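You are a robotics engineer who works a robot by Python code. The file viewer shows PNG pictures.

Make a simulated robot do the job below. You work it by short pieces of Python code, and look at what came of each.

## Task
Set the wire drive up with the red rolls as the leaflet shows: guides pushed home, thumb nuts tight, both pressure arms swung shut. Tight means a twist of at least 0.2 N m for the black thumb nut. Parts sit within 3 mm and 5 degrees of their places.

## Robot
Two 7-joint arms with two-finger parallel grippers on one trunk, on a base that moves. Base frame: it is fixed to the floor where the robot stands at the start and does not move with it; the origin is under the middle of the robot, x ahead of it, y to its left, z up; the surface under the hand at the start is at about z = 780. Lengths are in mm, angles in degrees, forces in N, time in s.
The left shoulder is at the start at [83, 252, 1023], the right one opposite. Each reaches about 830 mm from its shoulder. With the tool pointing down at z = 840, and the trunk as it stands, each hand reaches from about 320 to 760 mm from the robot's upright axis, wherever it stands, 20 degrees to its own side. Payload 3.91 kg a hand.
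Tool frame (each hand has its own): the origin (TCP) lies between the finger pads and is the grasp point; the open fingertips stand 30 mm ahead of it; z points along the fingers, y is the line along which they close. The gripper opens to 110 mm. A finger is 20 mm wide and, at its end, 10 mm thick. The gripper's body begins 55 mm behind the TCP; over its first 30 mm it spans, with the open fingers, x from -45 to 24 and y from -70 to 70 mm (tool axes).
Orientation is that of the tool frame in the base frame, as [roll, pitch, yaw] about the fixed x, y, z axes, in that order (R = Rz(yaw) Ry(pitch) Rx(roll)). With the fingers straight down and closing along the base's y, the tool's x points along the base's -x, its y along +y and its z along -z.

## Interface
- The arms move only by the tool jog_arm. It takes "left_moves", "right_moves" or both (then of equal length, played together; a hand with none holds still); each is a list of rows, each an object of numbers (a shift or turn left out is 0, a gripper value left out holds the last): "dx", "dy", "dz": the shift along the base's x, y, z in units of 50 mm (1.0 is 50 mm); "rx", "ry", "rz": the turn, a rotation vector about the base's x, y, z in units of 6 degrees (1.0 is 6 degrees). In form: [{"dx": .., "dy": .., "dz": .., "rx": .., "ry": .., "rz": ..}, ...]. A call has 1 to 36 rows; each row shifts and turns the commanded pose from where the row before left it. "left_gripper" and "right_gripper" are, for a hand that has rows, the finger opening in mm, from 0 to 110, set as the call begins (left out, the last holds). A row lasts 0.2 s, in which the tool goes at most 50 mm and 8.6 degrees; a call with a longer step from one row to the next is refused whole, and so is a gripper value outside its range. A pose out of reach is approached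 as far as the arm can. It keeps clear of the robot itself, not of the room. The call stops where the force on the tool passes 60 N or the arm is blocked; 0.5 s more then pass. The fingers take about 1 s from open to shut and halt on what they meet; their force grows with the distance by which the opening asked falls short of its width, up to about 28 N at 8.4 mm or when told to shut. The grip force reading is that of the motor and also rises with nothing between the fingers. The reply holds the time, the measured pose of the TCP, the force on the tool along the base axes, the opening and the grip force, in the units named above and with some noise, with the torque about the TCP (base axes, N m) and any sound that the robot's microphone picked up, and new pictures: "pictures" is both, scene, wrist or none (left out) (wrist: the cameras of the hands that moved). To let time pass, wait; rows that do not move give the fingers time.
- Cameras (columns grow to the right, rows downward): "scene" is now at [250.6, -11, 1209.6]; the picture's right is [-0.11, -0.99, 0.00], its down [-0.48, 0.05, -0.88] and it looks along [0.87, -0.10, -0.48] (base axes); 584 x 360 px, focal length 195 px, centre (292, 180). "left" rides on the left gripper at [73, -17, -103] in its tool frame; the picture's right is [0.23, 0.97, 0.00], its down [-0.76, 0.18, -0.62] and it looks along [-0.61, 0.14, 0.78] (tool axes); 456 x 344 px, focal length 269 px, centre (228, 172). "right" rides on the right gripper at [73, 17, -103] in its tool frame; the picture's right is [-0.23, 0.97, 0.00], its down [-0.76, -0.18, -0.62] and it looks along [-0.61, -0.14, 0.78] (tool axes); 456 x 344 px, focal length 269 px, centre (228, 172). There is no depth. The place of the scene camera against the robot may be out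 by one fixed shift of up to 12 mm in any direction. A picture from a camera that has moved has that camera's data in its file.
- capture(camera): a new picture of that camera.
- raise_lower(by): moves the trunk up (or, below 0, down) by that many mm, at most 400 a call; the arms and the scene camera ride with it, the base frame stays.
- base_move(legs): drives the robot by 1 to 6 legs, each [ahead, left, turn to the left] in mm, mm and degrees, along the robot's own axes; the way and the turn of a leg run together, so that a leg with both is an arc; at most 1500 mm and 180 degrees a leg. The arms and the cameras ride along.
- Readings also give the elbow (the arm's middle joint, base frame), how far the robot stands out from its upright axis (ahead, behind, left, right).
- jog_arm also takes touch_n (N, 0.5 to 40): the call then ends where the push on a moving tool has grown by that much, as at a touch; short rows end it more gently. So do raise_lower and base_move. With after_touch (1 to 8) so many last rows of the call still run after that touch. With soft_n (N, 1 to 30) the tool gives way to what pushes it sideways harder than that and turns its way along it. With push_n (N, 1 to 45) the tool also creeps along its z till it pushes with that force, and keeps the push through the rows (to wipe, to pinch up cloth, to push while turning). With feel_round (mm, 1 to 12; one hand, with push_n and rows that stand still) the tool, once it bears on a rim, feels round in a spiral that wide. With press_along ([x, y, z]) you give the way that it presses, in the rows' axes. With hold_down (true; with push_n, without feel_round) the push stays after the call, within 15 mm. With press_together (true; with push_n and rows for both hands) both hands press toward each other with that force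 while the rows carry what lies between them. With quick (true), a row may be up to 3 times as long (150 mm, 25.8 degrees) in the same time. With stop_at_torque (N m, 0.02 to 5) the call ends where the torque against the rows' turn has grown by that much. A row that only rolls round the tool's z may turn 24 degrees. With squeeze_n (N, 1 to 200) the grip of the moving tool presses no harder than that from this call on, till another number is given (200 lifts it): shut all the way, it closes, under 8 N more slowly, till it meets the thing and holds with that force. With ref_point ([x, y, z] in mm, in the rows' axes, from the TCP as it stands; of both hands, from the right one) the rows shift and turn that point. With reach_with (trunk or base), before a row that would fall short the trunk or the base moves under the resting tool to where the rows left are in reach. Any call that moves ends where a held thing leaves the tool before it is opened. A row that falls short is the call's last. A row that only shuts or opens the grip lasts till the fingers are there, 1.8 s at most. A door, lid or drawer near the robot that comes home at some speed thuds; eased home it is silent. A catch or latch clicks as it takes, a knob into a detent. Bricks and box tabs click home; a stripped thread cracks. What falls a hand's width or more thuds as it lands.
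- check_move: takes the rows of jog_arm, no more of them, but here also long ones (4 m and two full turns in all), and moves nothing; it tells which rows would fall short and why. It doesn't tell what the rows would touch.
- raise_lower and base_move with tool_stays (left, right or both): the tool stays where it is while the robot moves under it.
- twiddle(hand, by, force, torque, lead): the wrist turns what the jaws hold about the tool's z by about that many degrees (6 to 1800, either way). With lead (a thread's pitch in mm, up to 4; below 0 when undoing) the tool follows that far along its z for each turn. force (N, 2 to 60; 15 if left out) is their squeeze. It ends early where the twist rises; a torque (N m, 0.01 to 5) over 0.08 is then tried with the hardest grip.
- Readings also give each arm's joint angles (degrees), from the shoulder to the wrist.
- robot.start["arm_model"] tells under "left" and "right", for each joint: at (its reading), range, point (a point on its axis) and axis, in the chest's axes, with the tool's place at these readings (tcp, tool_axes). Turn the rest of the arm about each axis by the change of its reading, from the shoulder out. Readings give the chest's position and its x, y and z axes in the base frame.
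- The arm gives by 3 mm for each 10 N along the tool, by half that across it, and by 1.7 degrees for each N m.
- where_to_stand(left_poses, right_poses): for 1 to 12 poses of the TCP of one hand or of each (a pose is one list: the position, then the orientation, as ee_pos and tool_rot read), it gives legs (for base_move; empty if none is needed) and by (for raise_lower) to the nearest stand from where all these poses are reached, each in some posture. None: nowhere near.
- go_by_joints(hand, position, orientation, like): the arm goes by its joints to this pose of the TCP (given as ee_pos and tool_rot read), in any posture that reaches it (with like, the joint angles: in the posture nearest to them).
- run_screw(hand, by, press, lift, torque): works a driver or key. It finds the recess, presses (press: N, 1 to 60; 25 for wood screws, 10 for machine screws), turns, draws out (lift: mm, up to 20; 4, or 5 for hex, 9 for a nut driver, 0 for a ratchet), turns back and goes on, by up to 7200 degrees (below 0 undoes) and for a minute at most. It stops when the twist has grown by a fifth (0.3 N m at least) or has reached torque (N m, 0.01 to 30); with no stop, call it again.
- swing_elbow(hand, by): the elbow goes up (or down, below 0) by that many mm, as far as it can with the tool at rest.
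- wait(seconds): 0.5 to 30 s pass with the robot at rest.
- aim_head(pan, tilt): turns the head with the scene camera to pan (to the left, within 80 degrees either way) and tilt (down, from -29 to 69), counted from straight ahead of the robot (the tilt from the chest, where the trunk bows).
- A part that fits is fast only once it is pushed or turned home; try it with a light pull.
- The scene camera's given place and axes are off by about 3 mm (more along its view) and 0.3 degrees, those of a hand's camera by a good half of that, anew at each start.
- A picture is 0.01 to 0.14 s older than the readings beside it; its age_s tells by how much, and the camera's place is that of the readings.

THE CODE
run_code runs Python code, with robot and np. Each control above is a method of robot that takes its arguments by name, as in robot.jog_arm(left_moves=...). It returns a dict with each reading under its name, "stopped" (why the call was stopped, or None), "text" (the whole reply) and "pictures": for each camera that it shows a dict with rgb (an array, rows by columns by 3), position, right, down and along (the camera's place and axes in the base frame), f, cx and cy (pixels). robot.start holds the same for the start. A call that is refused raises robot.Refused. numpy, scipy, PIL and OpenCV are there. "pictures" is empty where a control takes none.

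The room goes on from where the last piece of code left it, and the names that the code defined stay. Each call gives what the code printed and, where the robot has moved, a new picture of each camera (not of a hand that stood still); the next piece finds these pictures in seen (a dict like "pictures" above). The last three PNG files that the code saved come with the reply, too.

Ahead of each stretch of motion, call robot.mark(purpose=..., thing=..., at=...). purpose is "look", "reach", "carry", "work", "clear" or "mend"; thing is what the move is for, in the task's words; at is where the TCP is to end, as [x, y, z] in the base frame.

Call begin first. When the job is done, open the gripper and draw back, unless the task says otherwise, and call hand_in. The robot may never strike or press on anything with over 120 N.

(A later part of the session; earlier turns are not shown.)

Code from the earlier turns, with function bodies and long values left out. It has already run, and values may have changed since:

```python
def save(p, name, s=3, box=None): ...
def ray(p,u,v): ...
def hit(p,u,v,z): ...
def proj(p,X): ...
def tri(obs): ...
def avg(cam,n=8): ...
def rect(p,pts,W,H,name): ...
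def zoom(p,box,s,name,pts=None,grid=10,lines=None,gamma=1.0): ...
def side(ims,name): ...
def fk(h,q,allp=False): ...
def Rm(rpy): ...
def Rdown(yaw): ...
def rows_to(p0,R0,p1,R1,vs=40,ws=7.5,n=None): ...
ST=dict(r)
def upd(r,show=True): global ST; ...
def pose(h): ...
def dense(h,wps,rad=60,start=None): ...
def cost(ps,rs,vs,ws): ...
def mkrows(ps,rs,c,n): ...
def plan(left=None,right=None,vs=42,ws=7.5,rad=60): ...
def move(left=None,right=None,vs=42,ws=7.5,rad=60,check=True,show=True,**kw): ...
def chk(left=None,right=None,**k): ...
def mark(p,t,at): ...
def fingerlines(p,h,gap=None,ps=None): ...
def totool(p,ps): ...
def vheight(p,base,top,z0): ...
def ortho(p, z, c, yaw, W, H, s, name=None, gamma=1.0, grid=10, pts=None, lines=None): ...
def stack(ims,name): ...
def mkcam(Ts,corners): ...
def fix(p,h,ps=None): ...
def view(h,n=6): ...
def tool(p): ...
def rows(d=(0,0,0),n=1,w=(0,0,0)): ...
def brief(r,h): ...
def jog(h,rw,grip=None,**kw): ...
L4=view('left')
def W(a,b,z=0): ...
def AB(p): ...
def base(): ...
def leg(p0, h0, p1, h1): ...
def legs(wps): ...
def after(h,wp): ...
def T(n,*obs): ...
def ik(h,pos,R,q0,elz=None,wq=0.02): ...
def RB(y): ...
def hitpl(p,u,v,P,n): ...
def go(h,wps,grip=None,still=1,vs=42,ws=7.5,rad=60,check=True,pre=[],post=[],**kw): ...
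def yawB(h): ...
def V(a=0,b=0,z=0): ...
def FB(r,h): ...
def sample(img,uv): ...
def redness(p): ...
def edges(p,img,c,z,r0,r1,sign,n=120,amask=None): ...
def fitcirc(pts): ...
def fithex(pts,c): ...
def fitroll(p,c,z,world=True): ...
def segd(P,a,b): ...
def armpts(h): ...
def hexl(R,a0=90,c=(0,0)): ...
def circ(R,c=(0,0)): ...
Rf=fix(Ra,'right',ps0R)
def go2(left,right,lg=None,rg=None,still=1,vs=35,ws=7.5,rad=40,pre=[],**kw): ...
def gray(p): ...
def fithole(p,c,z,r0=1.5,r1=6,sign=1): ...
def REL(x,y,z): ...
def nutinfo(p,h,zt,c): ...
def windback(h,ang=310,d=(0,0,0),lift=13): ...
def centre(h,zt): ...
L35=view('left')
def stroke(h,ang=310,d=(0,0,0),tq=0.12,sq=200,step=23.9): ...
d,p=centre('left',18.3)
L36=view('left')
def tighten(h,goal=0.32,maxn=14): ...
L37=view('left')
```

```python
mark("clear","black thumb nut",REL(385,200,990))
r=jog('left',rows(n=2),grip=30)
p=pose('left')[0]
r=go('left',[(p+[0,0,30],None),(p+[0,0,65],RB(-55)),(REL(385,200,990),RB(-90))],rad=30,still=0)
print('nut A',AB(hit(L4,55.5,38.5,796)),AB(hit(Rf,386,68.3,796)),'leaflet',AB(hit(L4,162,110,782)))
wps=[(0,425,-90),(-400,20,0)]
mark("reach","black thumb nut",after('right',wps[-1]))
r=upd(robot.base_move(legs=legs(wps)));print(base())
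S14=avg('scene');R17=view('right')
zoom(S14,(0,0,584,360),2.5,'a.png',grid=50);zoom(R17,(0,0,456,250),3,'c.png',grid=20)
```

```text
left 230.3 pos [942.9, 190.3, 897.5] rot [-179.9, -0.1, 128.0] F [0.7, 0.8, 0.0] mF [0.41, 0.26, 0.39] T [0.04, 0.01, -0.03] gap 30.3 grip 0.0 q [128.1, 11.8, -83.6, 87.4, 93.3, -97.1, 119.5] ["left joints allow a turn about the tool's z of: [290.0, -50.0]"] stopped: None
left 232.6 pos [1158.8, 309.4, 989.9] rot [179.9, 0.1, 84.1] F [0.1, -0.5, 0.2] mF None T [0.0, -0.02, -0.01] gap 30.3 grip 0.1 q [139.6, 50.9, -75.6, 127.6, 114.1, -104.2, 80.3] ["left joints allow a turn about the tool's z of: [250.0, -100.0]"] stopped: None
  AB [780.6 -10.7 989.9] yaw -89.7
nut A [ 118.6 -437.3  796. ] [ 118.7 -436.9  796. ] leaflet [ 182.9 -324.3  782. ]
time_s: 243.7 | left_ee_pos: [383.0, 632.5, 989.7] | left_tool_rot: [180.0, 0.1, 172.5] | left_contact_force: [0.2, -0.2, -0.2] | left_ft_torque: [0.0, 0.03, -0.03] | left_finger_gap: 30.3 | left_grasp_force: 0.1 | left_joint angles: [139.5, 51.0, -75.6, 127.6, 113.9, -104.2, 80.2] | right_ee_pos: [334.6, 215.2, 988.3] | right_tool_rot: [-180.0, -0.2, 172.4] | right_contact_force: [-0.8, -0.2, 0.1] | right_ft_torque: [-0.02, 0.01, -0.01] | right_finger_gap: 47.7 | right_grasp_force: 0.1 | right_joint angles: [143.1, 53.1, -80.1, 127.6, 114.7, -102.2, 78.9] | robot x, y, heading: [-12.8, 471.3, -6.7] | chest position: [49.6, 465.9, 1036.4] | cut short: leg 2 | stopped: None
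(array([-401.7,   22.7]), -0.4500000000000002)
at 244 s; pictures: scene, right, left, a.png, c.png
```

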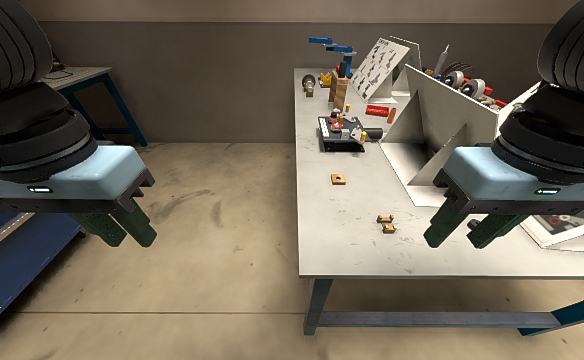

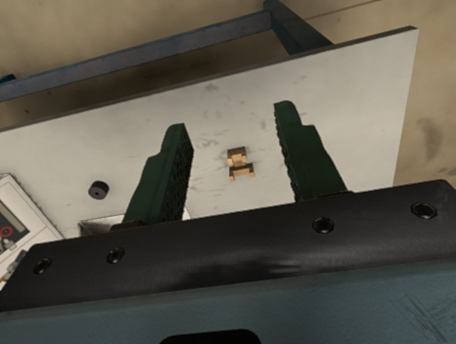

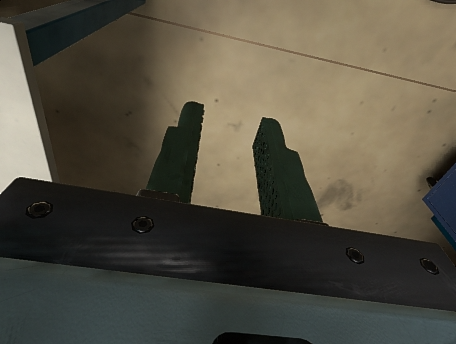

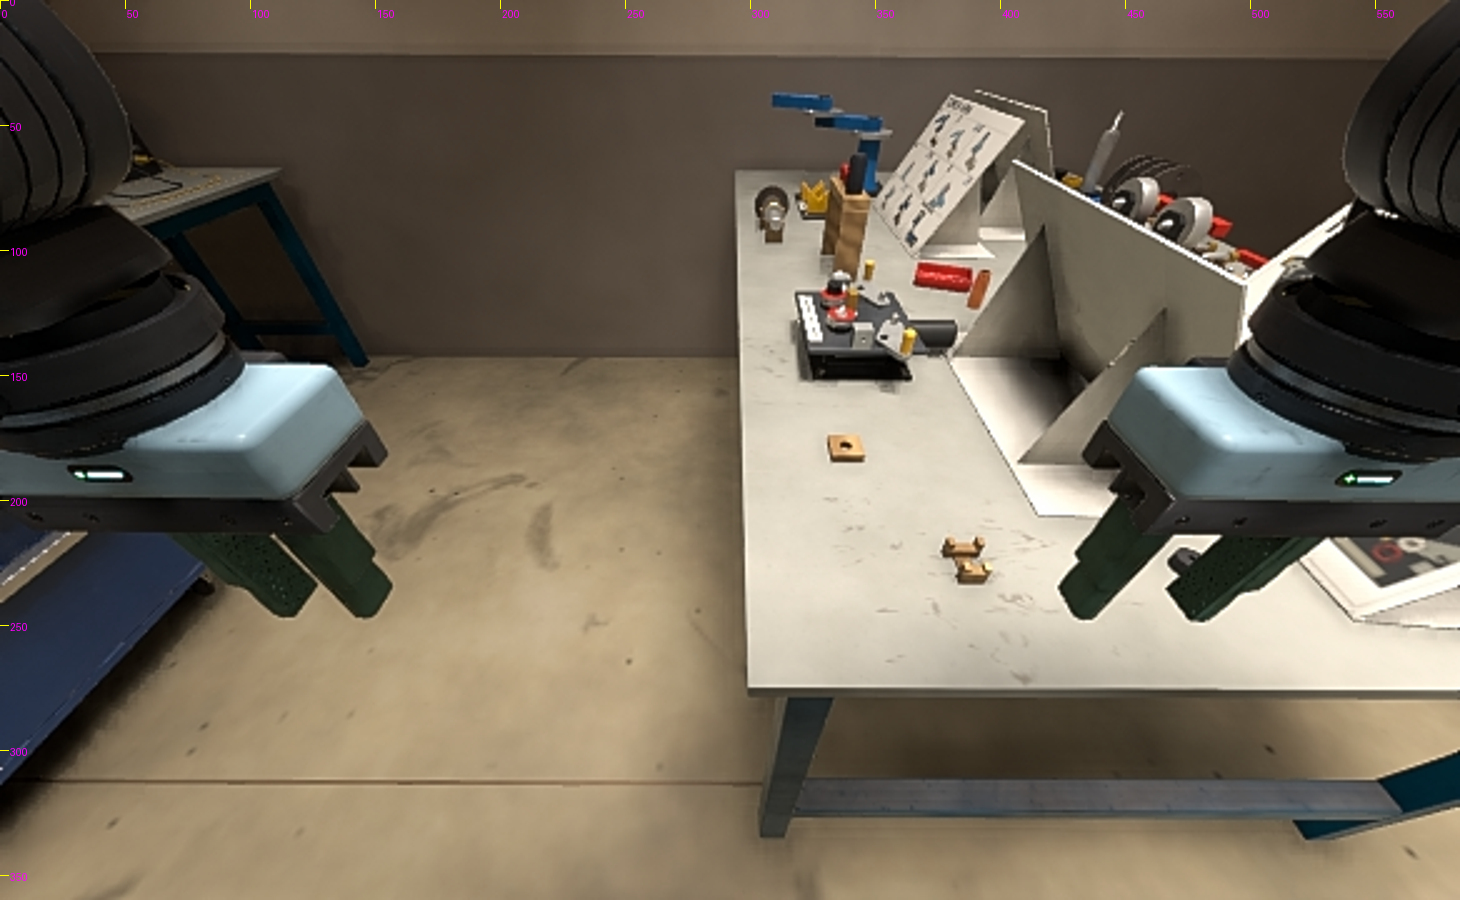

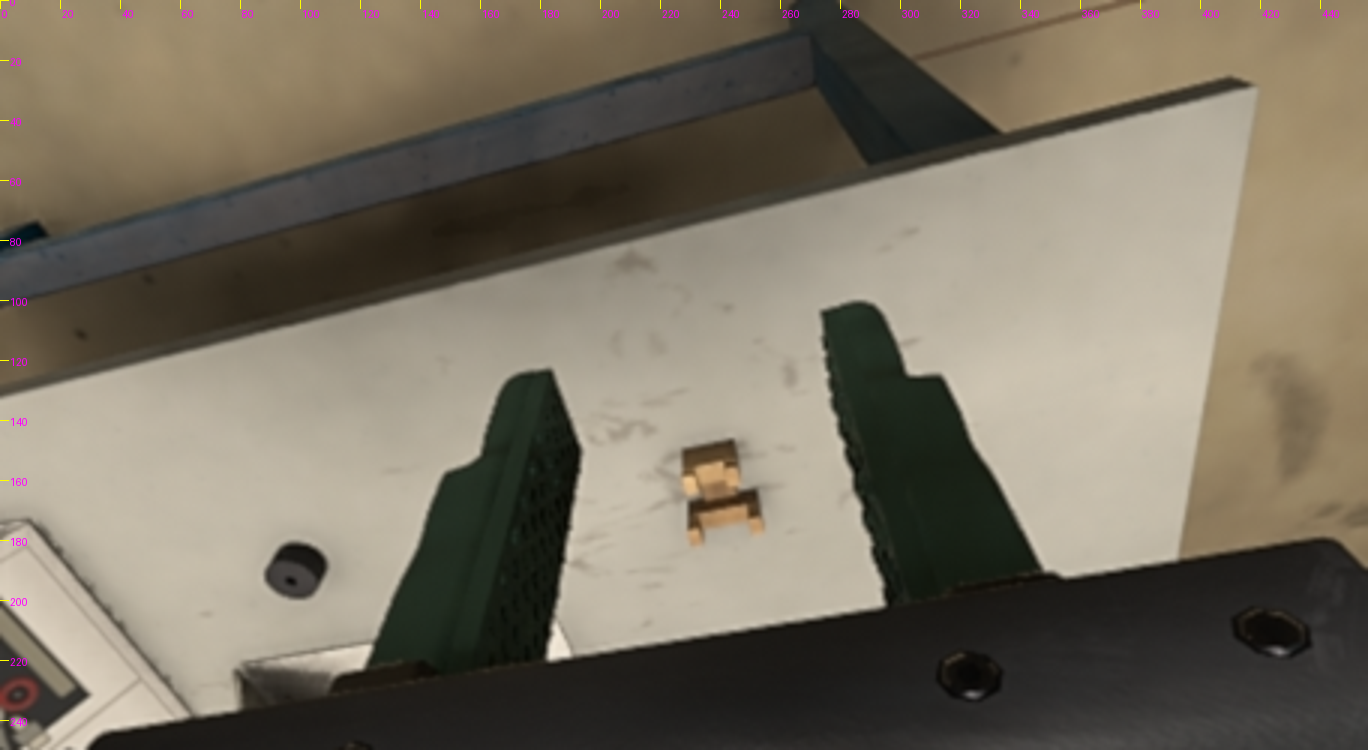

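```python
print(AB(hit(R17,97,193.3,796)))
mark("reach","black thumb nut",W(118.6,-437,814))
r=go('right',[(W(92,-437,890),RB(0)),(W(110,-437,850),None)],grip=40,vs=38,rad=40)
print(ST['stands out'],'front at a=',base()[0][0]+ST['stands out'][0],AB(ST['right_elbow']))
R18=view('right');hl,e=fithole(R18,W(118.6,-437),795.5,1,7);print(AB([*hl[:2],795.5]),hl[2],e)
ortho(R18,795.5,hl[:2],-6.25,50,50,12,'a.png',gamma=0.6,grid=5,lines=[circ(13)])
pts=armpts('right');print(min(segd(np.array([44,-549,781])+t*np.array([0,-152,259]),pts[3],pts[5]) for t in np.linspace(0,1,20)))
```

```text
[ 116.4 -436.8  796. ]
right 246.1 pos [447.2, -41.1, 849.5] rot [179.7, -0.2, 173.6] F [0.6, 0.3, -0.9] mF None T [0.0, 0.03, 0.0] gap 40.0 grip 0.1 q [124.8, 69.2, -88.5, 92.8, 90.5, -92.0, 23.3] ["right joints allow a turn about the tool's z of: [140.0, -190.0]"] stopped: None
  AB [ 111.4 -436.6  849.5] yaw -0.2
[571.0, 317.0, 562.0, 616.0] front at a= 169.26293893184652 [-182.3 -531.3 1026.6]
[ 117.1 -436.4  795.5] 2.95 0.05
198.96533725560457
at 246 s; pictures: scene, right, a.png
```

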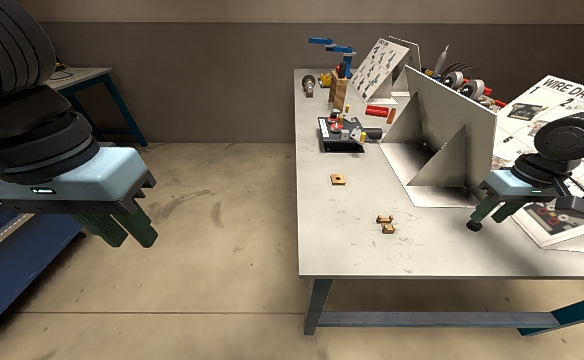

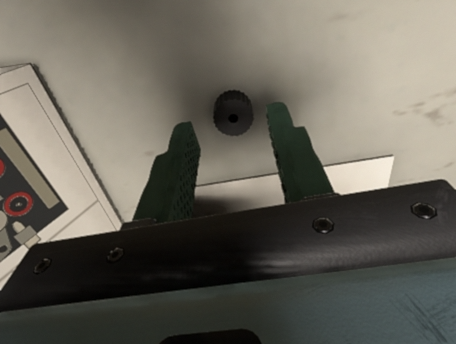

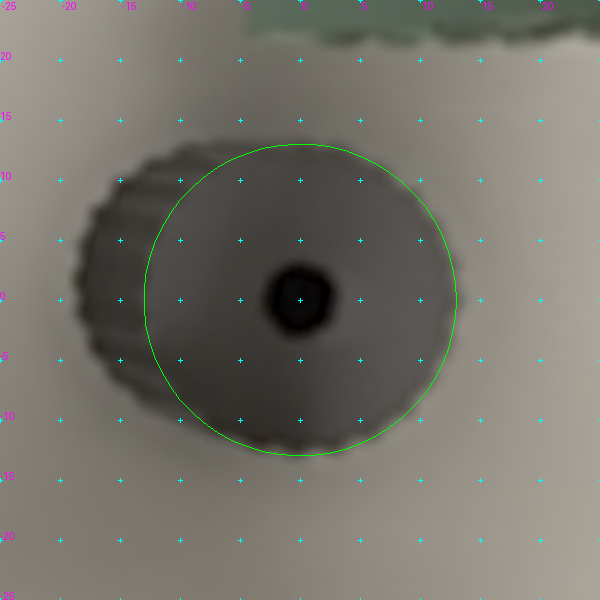

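```python
print('leaflet edge',AB(hit(R18,394,156,782)),AB(hit(R18,198,186,782)))
r=go('right',[(W(117.1,-436.4,828),RB(0)),(W(117.1,-436.4,814),None)],vs=12,rad=6)
R19=view('right');zt=pose('right')[0][2]-795.5;print(zt,fithole(tool(R19),(0,0),zt,1,7))
ortho(tool(R19),zt,(0,0),0,60,60,10,'a.png',gamma=0.6,grid=5,lines=[circ(13)])
```

```text
leaflet edge [ 184.4 -322.2  782. ] [ 178.7 -480.5  782. ]
right 247.6 pos [452.8, -42.5, 814.2] rot [-179.7, 0.0, 174.0] F [0.0, -1.0, -0.9] mF None T [0.0, -0.02, -0.02] gap 40.0 grip 0.0 q [120.9, 68.2, -89.3, 91.7, 88.4, -87.7, 22.7] ["right joints allow a turn about the tool's z of: [150.0, -190.0]"] stopped: None
  AB [ 117.1 -437.4  814.2] yaw 0.2
18.700000000000045 ([-0.65, -0.09, 2.92], np.float64(0.03))
at 248 s; pictures: scene, right, a.png
```

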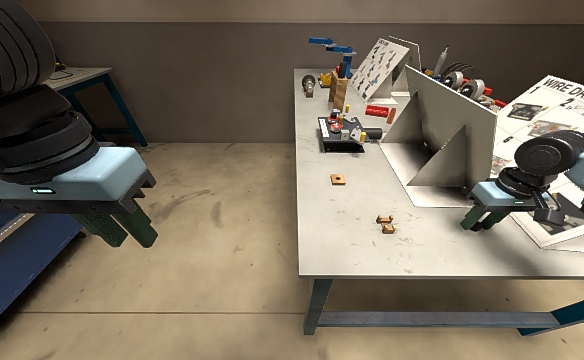

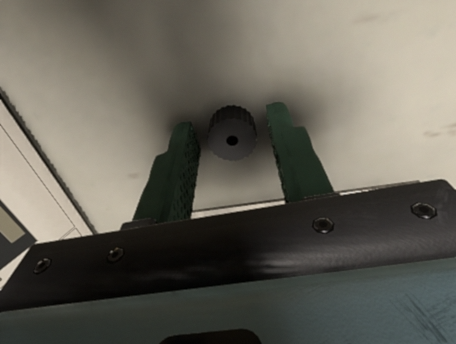

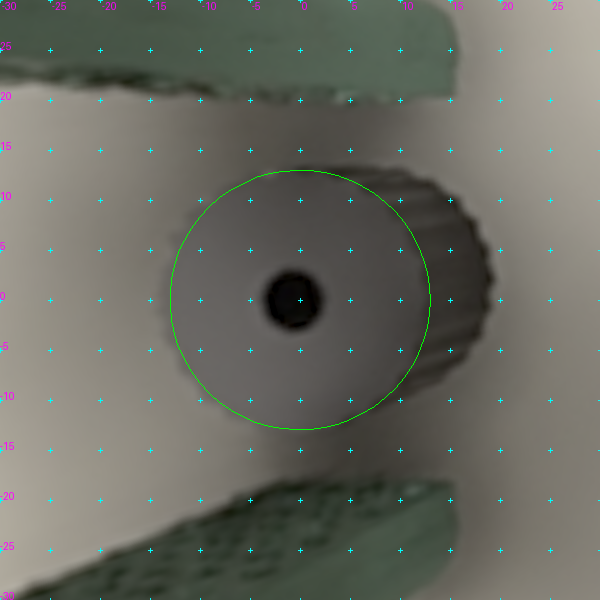

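```python
r=jog('right',rows(V(0.5,0,0),1)+rows(n=2),grip=0)
assert 22<r['right_finger_gap']<28
mark("carry","black thumb nut",W(507,-152,902))
r=go('right',[(W(95,-437,850),None),(REL(385,-200,985),RB(0))],pre=rows(V(-1,0,5),1),rad=30,still=0)
wps=[(0,425,-90),(540,350,-90)]
r=upd(robot.base_move(legs=legs(wps)));print(base())
S15=avg('scene');R20=view('right');print(fithole(tool(R20),(0,0),18.7,1,7))
fitroll(R20,W(507,-152),863.5)
zoom(S15,(220,165,360,255),9,'a.png',grid=10)
print(robot.check_move(right_moves=plan(right=[(W(507,-152,965),RB(-175)),(W(507,-152,919),RB(-180))])['right_moves']+rows(w=(0,0,-312),n=14))['text'])
```

```text
right 248.8 pos [453.0, -42.3, 814.5] rot [-179.7, 0.0, 174.0] F [-0.9, 0.1, 0.5] mF [-0.07, 0.21, 0.17] T [-0.01, 0.04, -0.02] gap 24.6 grip 28.0 q [120.9, 68.1, -89.2, 91.5, 88.4, -87.8, 22.7] ["right joints allow a turn about the tool's z of: [150.0, -190.0]"] stopped: None
right 251.4 pos [346.5, 226.9, 985.3] rot [-180.0, 0.1, 173.9] F [0.1, 0.3, 0.4] mF None T [-0.01, -0.01, -0.01] gap 24.6 grip 27.9 q [141.7, 50.2, -80.0, 126.0, 113.2, -101.8, 78.5] ["right joints allow a turn about the tool's z of: [100.0, -250.0]"] stopped: None
  AB [ -17.9 -181.1  985.3] yaw 0.1
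time_s: 262.3 | left_ee_pos: [1121.2, 303.6, 990.0] | left_tool_rot: [179.9, 0.0, 83.7] | left_contact_force: [-1.0, -1.3, 0.2] | left_ft_torque: [0.04, -0.03, -0.02] | left_finger_gap: 30.3 | left_grasp_force: 0.0 | left_joint angles: [139.4, 51.0, -75.7, 127.6, 113.8, -104.1, 80.2] | right_ee_pos: [713.7, 335.1, 986.1] | right_tool_rot: [179.9, -0.1, 85.0] | right_contact_force: [-0.2, -0.1, -0.4] | right_ft_torque: [0.01, 0.0, -0.01] | right_finger_gap: 24.6 | right_grasp_force: 27.9 | right_joint angles: [141.6, 50.3, -80.0, 126.0, 113.1, -101.8, 78.4] | robot x, y, heading: [954.0, 703.8, -95.5] | chest position: [948.3, 636.3, 1035.9] | cut short: leg 1 | stopped: None
(array([534.1, 359.1]), -89.25)
([-0.48, -0.21, 3.24], np.float64(0.09))
z 863.5 circle [ 508.9 -152.6  863.5] R 20.43 e 0.13 hex [ 509.2 -153.   863.5] AF 21.54 vertex(bench) 28.3 e 0.20
right hand would fall short: row 16, 17, 18, 19, 20, 21, 22, 23, 24 (row 16: joint 1, 7 at its end (1 is at the shoulder); short by 2.0 mm and 15.0 degrees; another posture of the arm reaches the last pose; with reach_with the robot looks for a place from which the rows are in reach)
at 262 s; pictures: scene, right, left, a.png
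```

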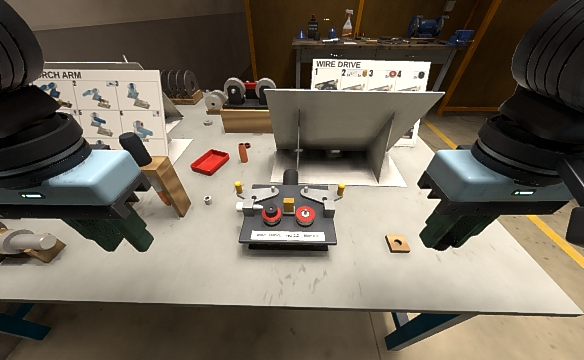

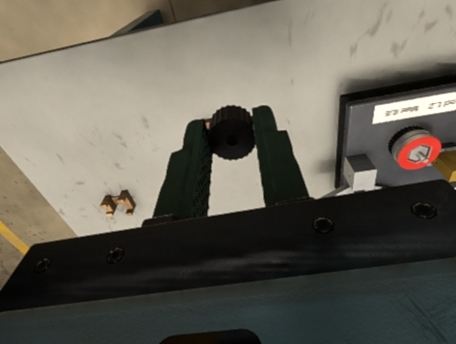

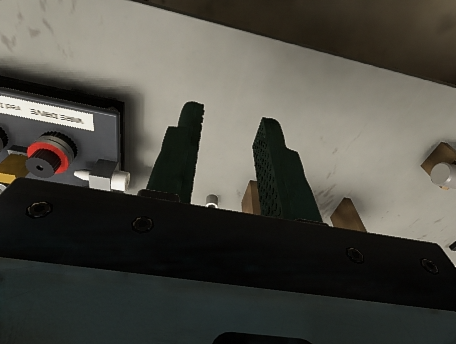

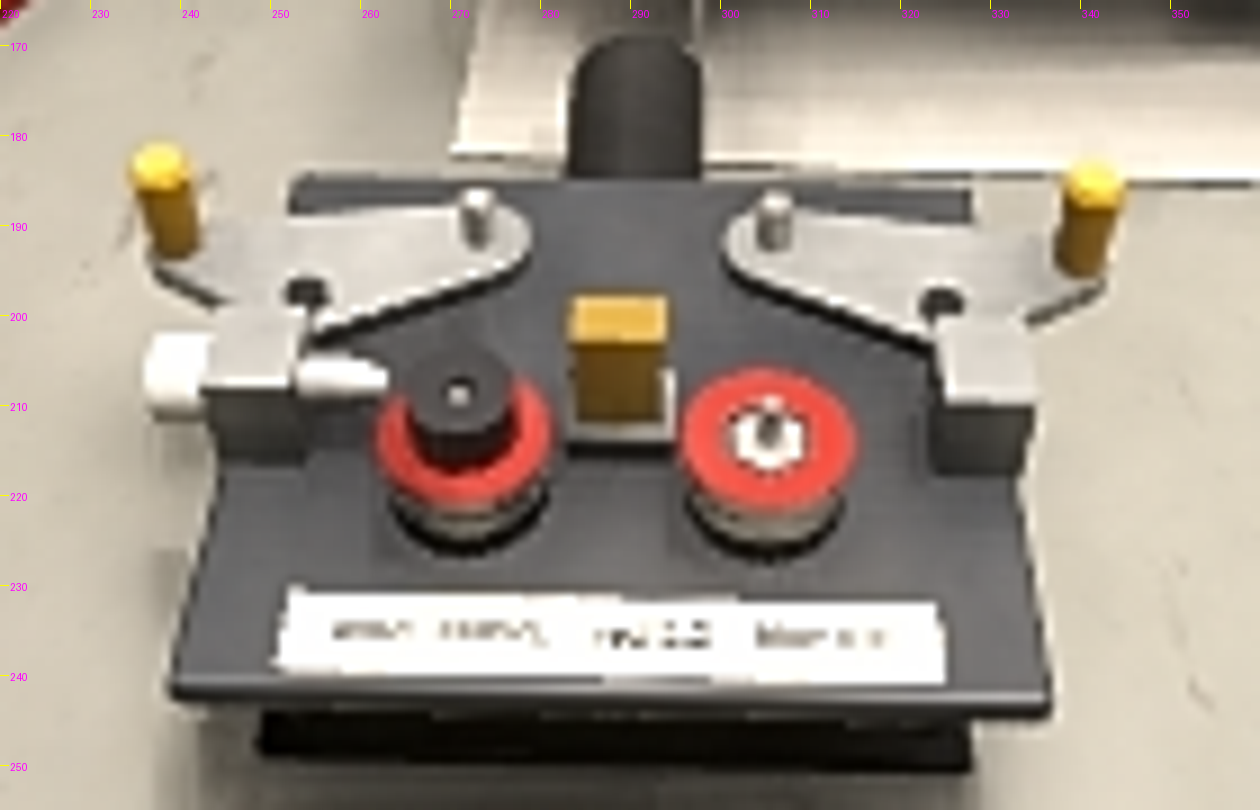

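```python
r=go('right',[(W(507,-152,962),RB(-5)),(W(506.7,-151.8,919),RB(0))],vs=36,rad=25)
R21=view('right');nutinfo(R21,'right',18.7,W(507,-152))
side([ortho(R21,863.5,W(507,-152)[:2],-6.25,60,60,11,gamma=0.6,grid=5,lines=[circ(20)]),zoom(R21,(170,60,300,170),6,None,gamma=0.6)],'a.png')
```

```text
right 265.4 pos [871.2, 199.4, 917.8] rot [179.9, -0.1, 173.8] F [0.5, 0.5, -0.8] mF None T [-0.01, -0.03, 0.03] gap 24.6 grip 28.4 q [128.9, 16.5, -81.7, 92.2, 94.9, -99.3, -13.2] ["right joints allow a turn about the tool's z of: [200.0, -150.0]"] stopped: None
  AB [ 506.7 -151.3  917.8] yaw 0.1
hole(tool) [-0.72, -0.18, 3.25] 0.05 world [ 507.4 -151.5  899.1]
z 863.5 circle [ 505.2 -151.1  863.5] R 19.96 e 0.13 hex [ 506.  -151.3  863.5] AF 21.91 vertex(bench) 29.0 e 0.25
at 265 s; pictures: scene, right, a.png
```

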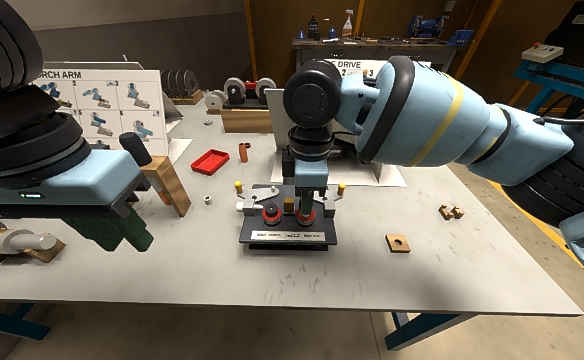

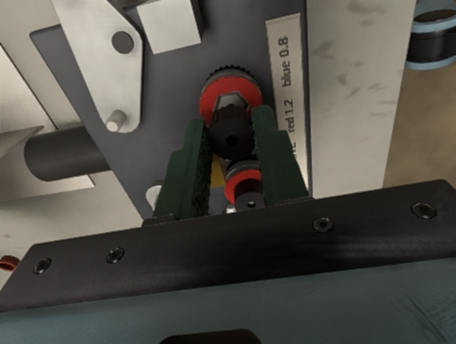

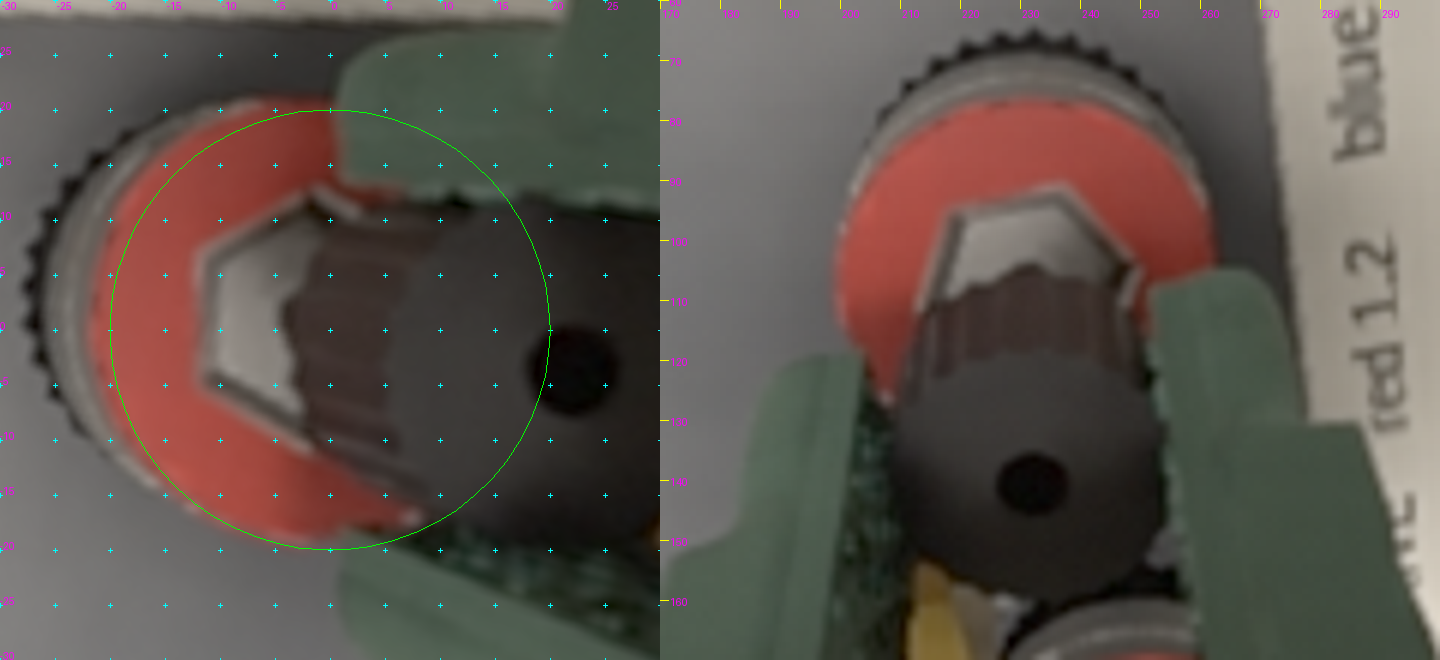

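```python
r=jog('right',rows(V(-2.0,0.4,-3),1)+rows(V(0,0,-16),10)+rows(n=2),touch_n=4);print(AB(pose('right')[0]),FB(r,'right'))
R22=view('right');nutinfo(R22,'right',18.7,W(506,-151))
side([ortho(R22,863.5,pose('right')[0][:2],-6.25,60,60,11,gamma=0.6,grid=5,lines=[circ(20)]),zoom(R22,(170,60,300,170),6,None,gamma=0.6)],'a.png')
```

```text
right 268.3 pos [869.9, 200.4, 903.3] rot [179.9, 0.0, 173.8] F [-0.1, 0.4, 0.8] mF None T [0.04, 0.02, 0.01] gap 24.5 grip 28.4 q [127.4, 17.2, -82.3, 93.3, 93.5, -98.3, -12.9] ["right joints allow a turn about the tool's z of: [180.0, -150.0]", "stopped in row 12 (right hand): the force on the tool changed by as much as was asked; the commanded pose now lies on the row's line, as far along as the tool got"] stopped: stopped in row 12 (right hand): the force on the tool changed by as much as was asked; the commanded pose now lies on the row's line, as far along as the tool got
[ 505.3 -150.5  903.3] [-0.1  0.4  0.8]
hole(tool) [-0.61, -0.13, 3.21] 0.04 world [ 505.9 -150.6  884.6]
z 863.5 circle [ 503.5 -149.9  863.5] R 17.61 e 0.58 hex [ 505.  -150.7  863.5] AF 19.84 vertex(bench) 6.5 e 0.87
at 268 s; pictures: scene, right, a.png
```

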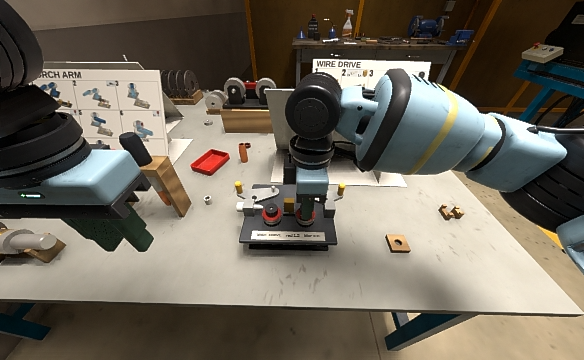

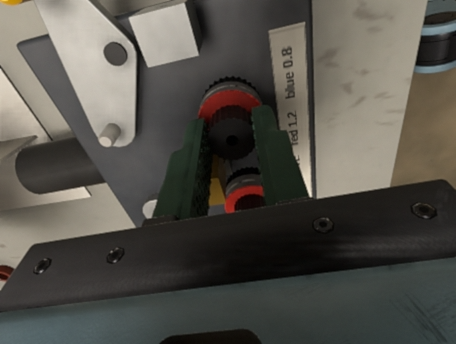

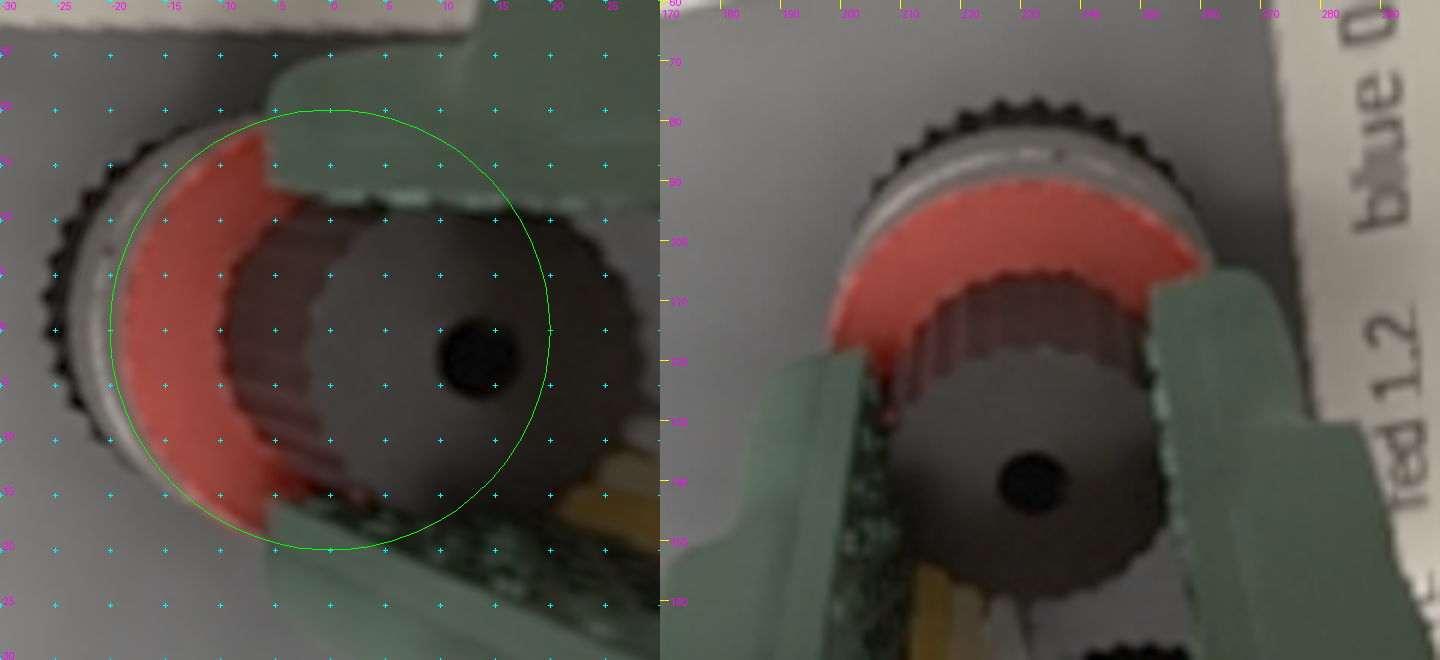

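```python
mark("work","black thumb nut",W(506,-151,898))
r=jog('right',rows(w=(0,0,-174),n=8)+rows(n=1),push_n=4,stop_at_torque=0.15);print(AB(pose('right')[0]),FB(r,'right'),yawB('right'))
assert not r['stopped']
ztop=pose('right')[0][2]-18.7
f=np.array(r['right_contact_force']);f[2]=0
r=windback('right',320,np.clip(f*0.3,-1.2,1.2)+V(0,0,1.2));assert not r['stopped']
d,R23=centre('right',pose('right')[0][2]-ztop);print(d,yawB('right'))
zoom(R23,(140,40,330,180),5,'a.png',gamma=0.5)
```

```text
right 270.8 pos [871.9, 199.4, 902.2] rot [179.9, -0.2, -0.4] F [3.5, 0.7, 2.4] mF None T [-0.01, -0.11, 0.05] gap 24.5 grip 28.0 q [125.0, 16.7, -79.4, 93.3, 91.2, -100.4, 161.4] ["right joints allow a turn about the tool's z of: [10.0, -330.0]"] stopped: None
[ 507.4 -151.3  902.2] [3.4 1.1 2.4] -174.14999999999998
right 274.8 pos [871.5, 200.3, 901.7] rot [179.7, 0.1, -40.1] F [-0.5, -0.4, 0.4] mF None T [-0.03, 0.02, 0.01] gap 32.6 grip 0.0 q [126.0, 16.7, -80.4, 93.3, 91.9, -100.1, -158.7] ["right joints allow a turn about the tool's z of: [330.0, -10.0]"] stopped: None
  hole [0.7, -0.13, 3.26] 0.04
[ 0.5 -0.3  0. ] 146.14999999999998
at 275 s; pictures: scene, right, a.png
```

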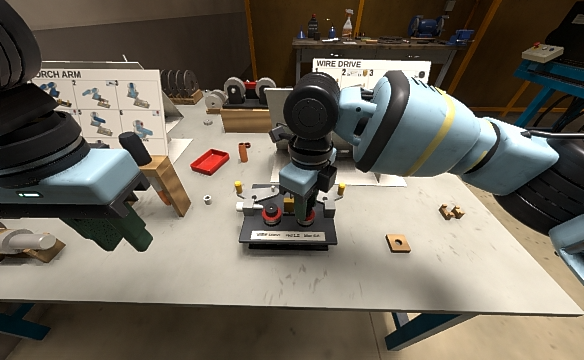

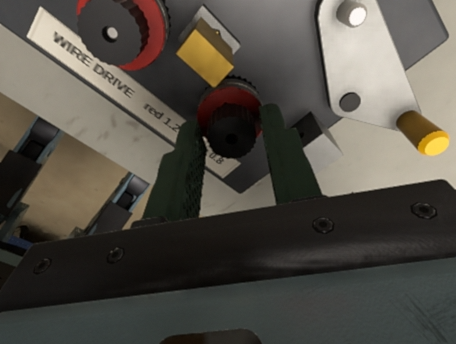

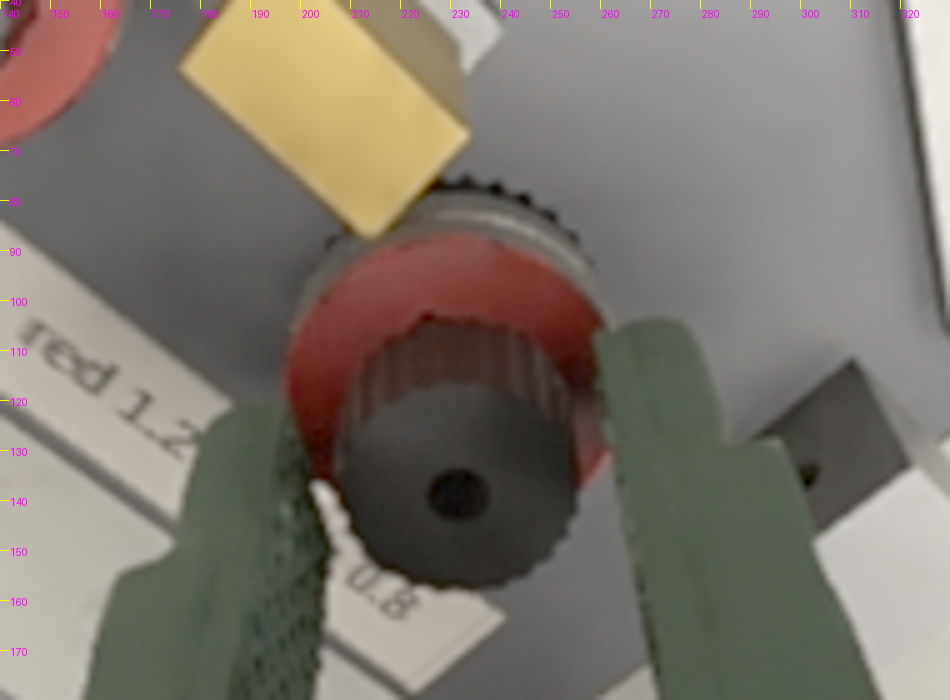

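```python
for i in range(5):
    r=stroke('right',320,d*0.7,tq=0.15 if i<3 else 0.12,sq=200 if i<3 else 15,step=23.9 if i<3 else 16)
    if r['stopped'] or i==4:break
    ztop=pose('right')[0][2]-18.4
    r=windback('right',(146-yawB('right'))%360,V(0,0,0.9));assert not r['stopped']
    d,p=centre('right',pose('right')[0][2]-ztop)
R24=view('right');zoom(R24,(140,40,330,180),5,'a.png',gamma=0.5)
```

```text
right 275.6 pos [871.6, 200.3, 901.6] rot [179.7, 0.1, -40.2] F [0.5, -1.0, 0.0] mF None T [0.0, 0.05, 0.0] gap 25.2 grip 28.2 q [126.0, 16.7, -80.4, 93.3, 91.8, -100.1, -158.6] ["right joints allow a turn about the tool's z of: [330.0, -10.0]"] stopped: None
right 279.9 pos [871.4, 200.8, 900.8] rot [179.9, 0.0, -0.4] F [-0.3, 0.0, 2.3] mF None T [-0.01, 0.01, 0.02] gap 25.2 grip 28.4 q [118.0, 14.8, -70.3, 93.4, 84.4, -108.2, 161.3] ["right joints allow a turn about the tool's z of: [10.0, -330.0]"] stopped: None
  AB [ 506.7 -149.9  900.8] dz -0.8 turned 320 [-0.3 -0.   2.3]
right 283.9 pos [871.8, 200.8, 900.4] rot [179.8, 0.1, -39.9] F [1.1, 0.3, -0.6] mF None T [0.03, -0.01, -0.02] gap 32.8 grip 0.0 q [124.7, 16.4, -79.0, 93.2, 90.8, -101.3, -158.9] ["right joints allow a turn about the tool's z of: [330.0, -10.0]"] stopped: None
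  hole [0.07, 0.07, 3.13] 0.13
right 284.6 pos [871.6, 200.5, 900.5] rot [179.8, 0.1, -39.9] F [0.2, -0.3, -0.6] mF None T [0.0, -0.03, -0.01] gap 24.8 grip 28.4 q [124.7, 16.4, -79.0, 93.1, 90.8, -101.3, -159.0] ["right joints allow a turn about the tool's z of: [330.0, -10.0]"] stopped: None
right 288.9 pos [872.5, 199.1, 899.6] rot [179.8, 0.1, -0.3] F [0.4, -1.0, 2.7] mF None T [0.04, 0.0, 0.0] gap 24.8 grip 28.1 q [114.8, 13.6, -66.4, 93.4, 81.1, -111.7, 160.7] ["right joints allow a turn about the tool's z of: [10.0, -330.0]"] stopped: None
  AB [ 508.  -151.5  899.6] dz -0.9 turned 320 [ 0.5 -1.   2.7]
right 293.0 pos [872.0, 199.4, 899.5] rot [179.8, 0.1, -40.0] F [-0.4, 0.1, -0.5] mF None T [0.01, 0.0, 0.0] gap 33.1 grip 0.0 q [124.9, 16.6, -79.3, 93.5, 90.9, -100.9, -158.8] ["right joints allow a turn about the tool's z of: [330.0, -10.0]"] stopped: None
  hole [0.42, -0.1, 3.03] 0.18
right 293.8 pos [872.0, 199.3, 899.3] rot [179.7, 0.1, -40.0] F [-3.1, 0.8, 0.1] mF None T [0.03, 0.05, 0.01] gap 25.1 grip 27.7 q [124.9, 16.5, -79.3, 93.4, 90.8, -101.0, -158.8] ["right joints allow a turn about the tool's z of: [330.0, -10.0]"] stopped: None
right 298.1 pos [870.7, 199.7, 898.8] rot [179.7, 0.1, -0.5] F [-3.2, 1.8, -0.3] mF None T [0.0, 0.01, 0.03] gap 25.1 grip 28.0 q [115.3, 13.9, -67.1, 93.5, 81.5, -111.0, 161.0] ["right joints allow a turn about the tool's z of: [10.0, -330.0]"] stopped: None
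  AB [ 506.2 -151.1  898.8] dz -0.5 turned 320 [-3.4  1.4 -0.3]
right 302.2 pos [871.1, 199.6, 899.1] rot [-179.8, 0.0, -39.6] F [-0.8, -0.2, 0.9] mF None T [0.0, 0.01, -0.01] gap 32.9 grip 0.0 q [124.6, 16.6, -78.9, 93.3, 90.8, -101.0, -159.2] ["right joints allow a turn about the tool's z of: [330.0, -10.0]"] stopped: None
  hole [-0.51, -0.31, 2.81] 0.36
right 303.8 pos [871.0, 199.5, 899.0] rot [-179.8, 0.0, -39.6] F [-0.3, 0.2, 1.0] mF [-0.27, -0.23, -0.14] T [0.0, 0.03, -0.01] gap 24.7 grip 12.8 q [124.6, 16.6, -78.9, 93.3, 90.8, -101.0, -159.2] ["right joints allow a turn about the tool's z of: [330.0, -10.0]"] stopped: None
right 308.4 pos [871.6, 200.9, 896.5] rot [180.0, -0.2, 18.7] F [-0.4, 0.3, 0.2] mF None T [0.01, 0.02, 0.0] gap 23.8 grip 10.6 q [115.1, 13.8, -66.8, 93.3, 81.6, -111.2, 141.7] ["right joints allow a turn about the tool's z of: [30.0, -310.0]", 'stopped in row 21 (right hand): the torque grew by the amount asked; the commanded pose is now the measured one'] stopped: stopped in row 21 (right hand): the torque grew by the amount asked; the commanded pose is now the measured one
  AB [ 506.9 -149.8  896.5] dz -2.5 turned 302 [-0.4  0.3  0.2]
at 308 s; pictures: scene, right, a.png
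```

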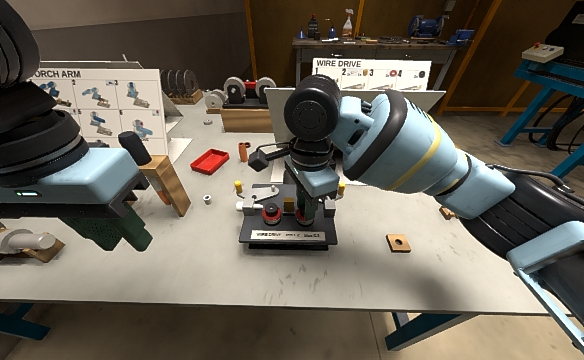

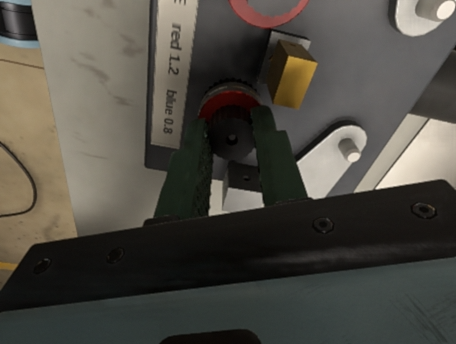

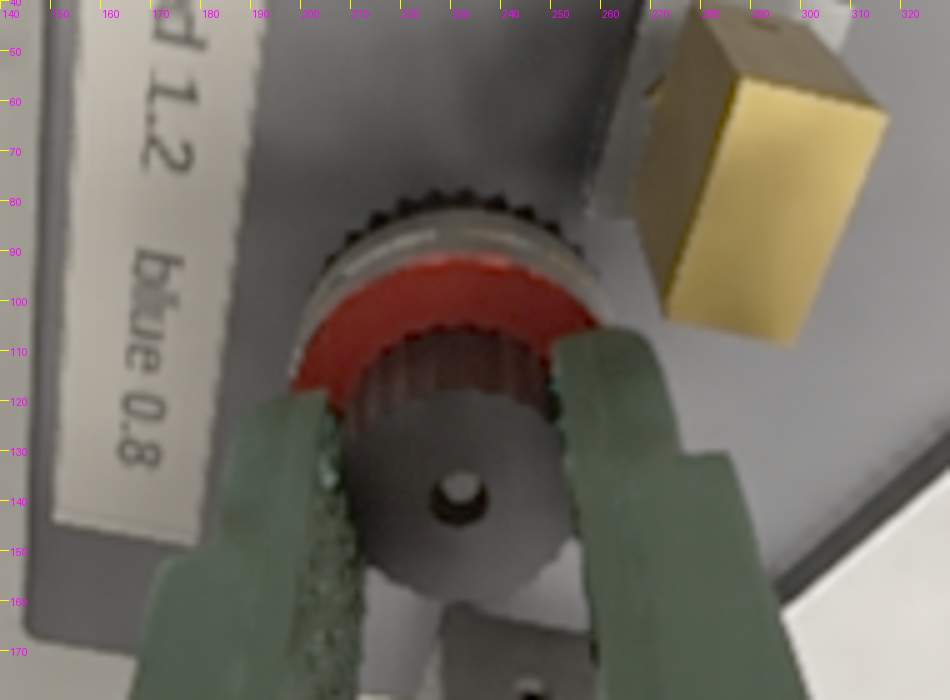

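```python
r=tighten('right',maxn=6);print(r['right_joint angles'],r['text'][-200:])
R25=view('right');side([zoom(p,(180,70,290,170),7,None,gamma=0.5) for p in(R24,R25)],'a.png')
```

```text
-159.6 [0.12, 0.03, 0.27] [-1.1, -0.3, -0.1] 23.4 26.5 896.5 None None
-162.2 [-0.05, -0.1, 0.32] [-2.3, -0.6, 0.8] 23.4 27.3 896.5 None None
[120.4, 15.6, -73.7, 93.4, 86.9, -105.3, 149.6] tands out: [569.0, 318.0, 562.0, 382.0]
chest position: [947.6, 636.0, 1033.9]
chest axes: [[-0.0817, -0.8203, -0.5661], [0.9951, -0.0991, 0.0], [-0.0561, -0.5633, 0.8243]]
head pan, tilt: [0.1, 42.0]
at 310 s; pictures: scene, right, a.png
```

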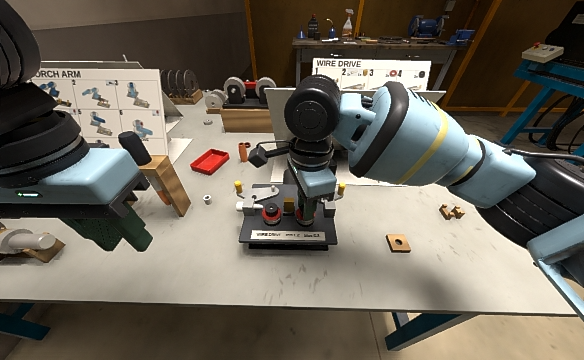

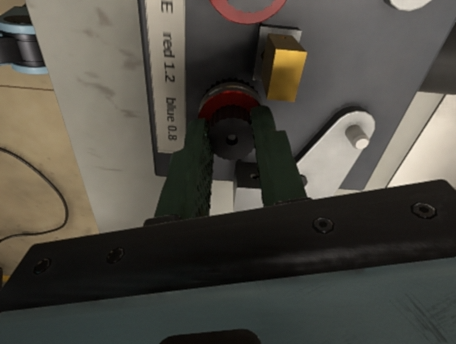

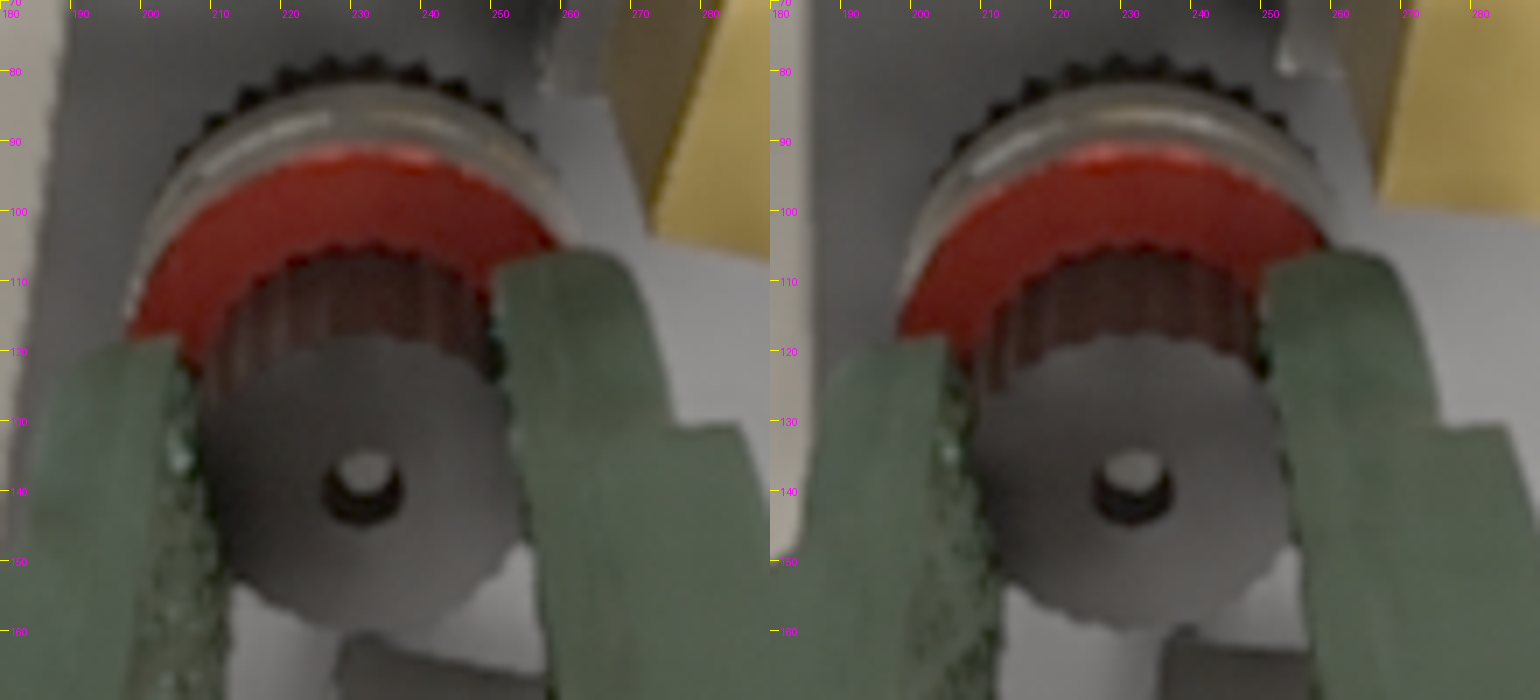

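```python
mark("clear","black thumb nut",W(507,-150,935))
r=jog('right',rows(n=2),grip=30)
mark("reach","pressure arms",W(420,-227.5,890))
p=pose('right')[0]
r=go2([(W(700,-170,960),RB(-68)),(W(666,-227.3,925),RB(-60))],[(p+[0,0,42],None),(W(420,-227.5,935),RB(-128)),(W(420,-227.5,925),RB(-125))],vs=30,rad=15)
L38=view('left');R26=view('right')
stack([zoom(L38,(40,0,400,180),4,None,gamma=0.8),zoom(R26,(60,0,420,180),4,None,gamma=0.8)],'a.png')
pts=armpts('left');print(segd(np.array([859,-223,996+30]),pts[4],pts[5]))
```

```text
right 310.6 pos [871.6, 200.8, 896.5] rot [180.0, 0.0, 10.9] F [-0.6, -0.7, 0.5] mF [0.31, -0.15, -0.12] T [0.0, 0.0, 0.03] gap 30.1 grip 0.0 q [120.3, 15.6, -73.7, 93.4, 86.8, -105.3, 150.1] ["right joints allow a turn about the tool's z of: [20.0, -320.0]"] stopped: None
left 313.0 pos [1021.7, 106.2, 924.9] rot [-179.7, -0.1, 113.7] F [0.5, 0.2, -0.4] mF None T [0.0, 0.01, 0.01] gap 30.3 grip 0.1 q [132.6, 24.7, -86.5, 80.7, 96.3, -97.7, 86.1] ["left joints allow a turn about the tool's z of: [250.0, -80.0]", "right joints allow a turn about the tool's z of: [80.0, -260.0]"] stopped: None
  AB [ 666.4 -227.6  924.9] yaw -60.0 elbow [ 900.3  -31.7 1067.3]
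right 313.0 pos [776.4, 131.7, 925.4] rot [180.0, 0.1, 49.0] F [0.9, -0.1, 1.0] mF None T [0.0, -0.01, 0.02] gap 30.1 grip 0.0 q [129.5, 23.7, -81.4, 80.8, 92.8, -101.2, 93.1] ["left joints allow a turn about the tool's z of: [250.0, -80.0]", "right joints allow a turn about the tool's z of: [80.0, -260.0]"] stopped: None
  AB [ 419.8 -229.   925.4] yaw -124.8 elbow [ 177.5  -42.6 1054.8]
122.059010733177
at 313 s; pictures: scene, right, left, a.png
```

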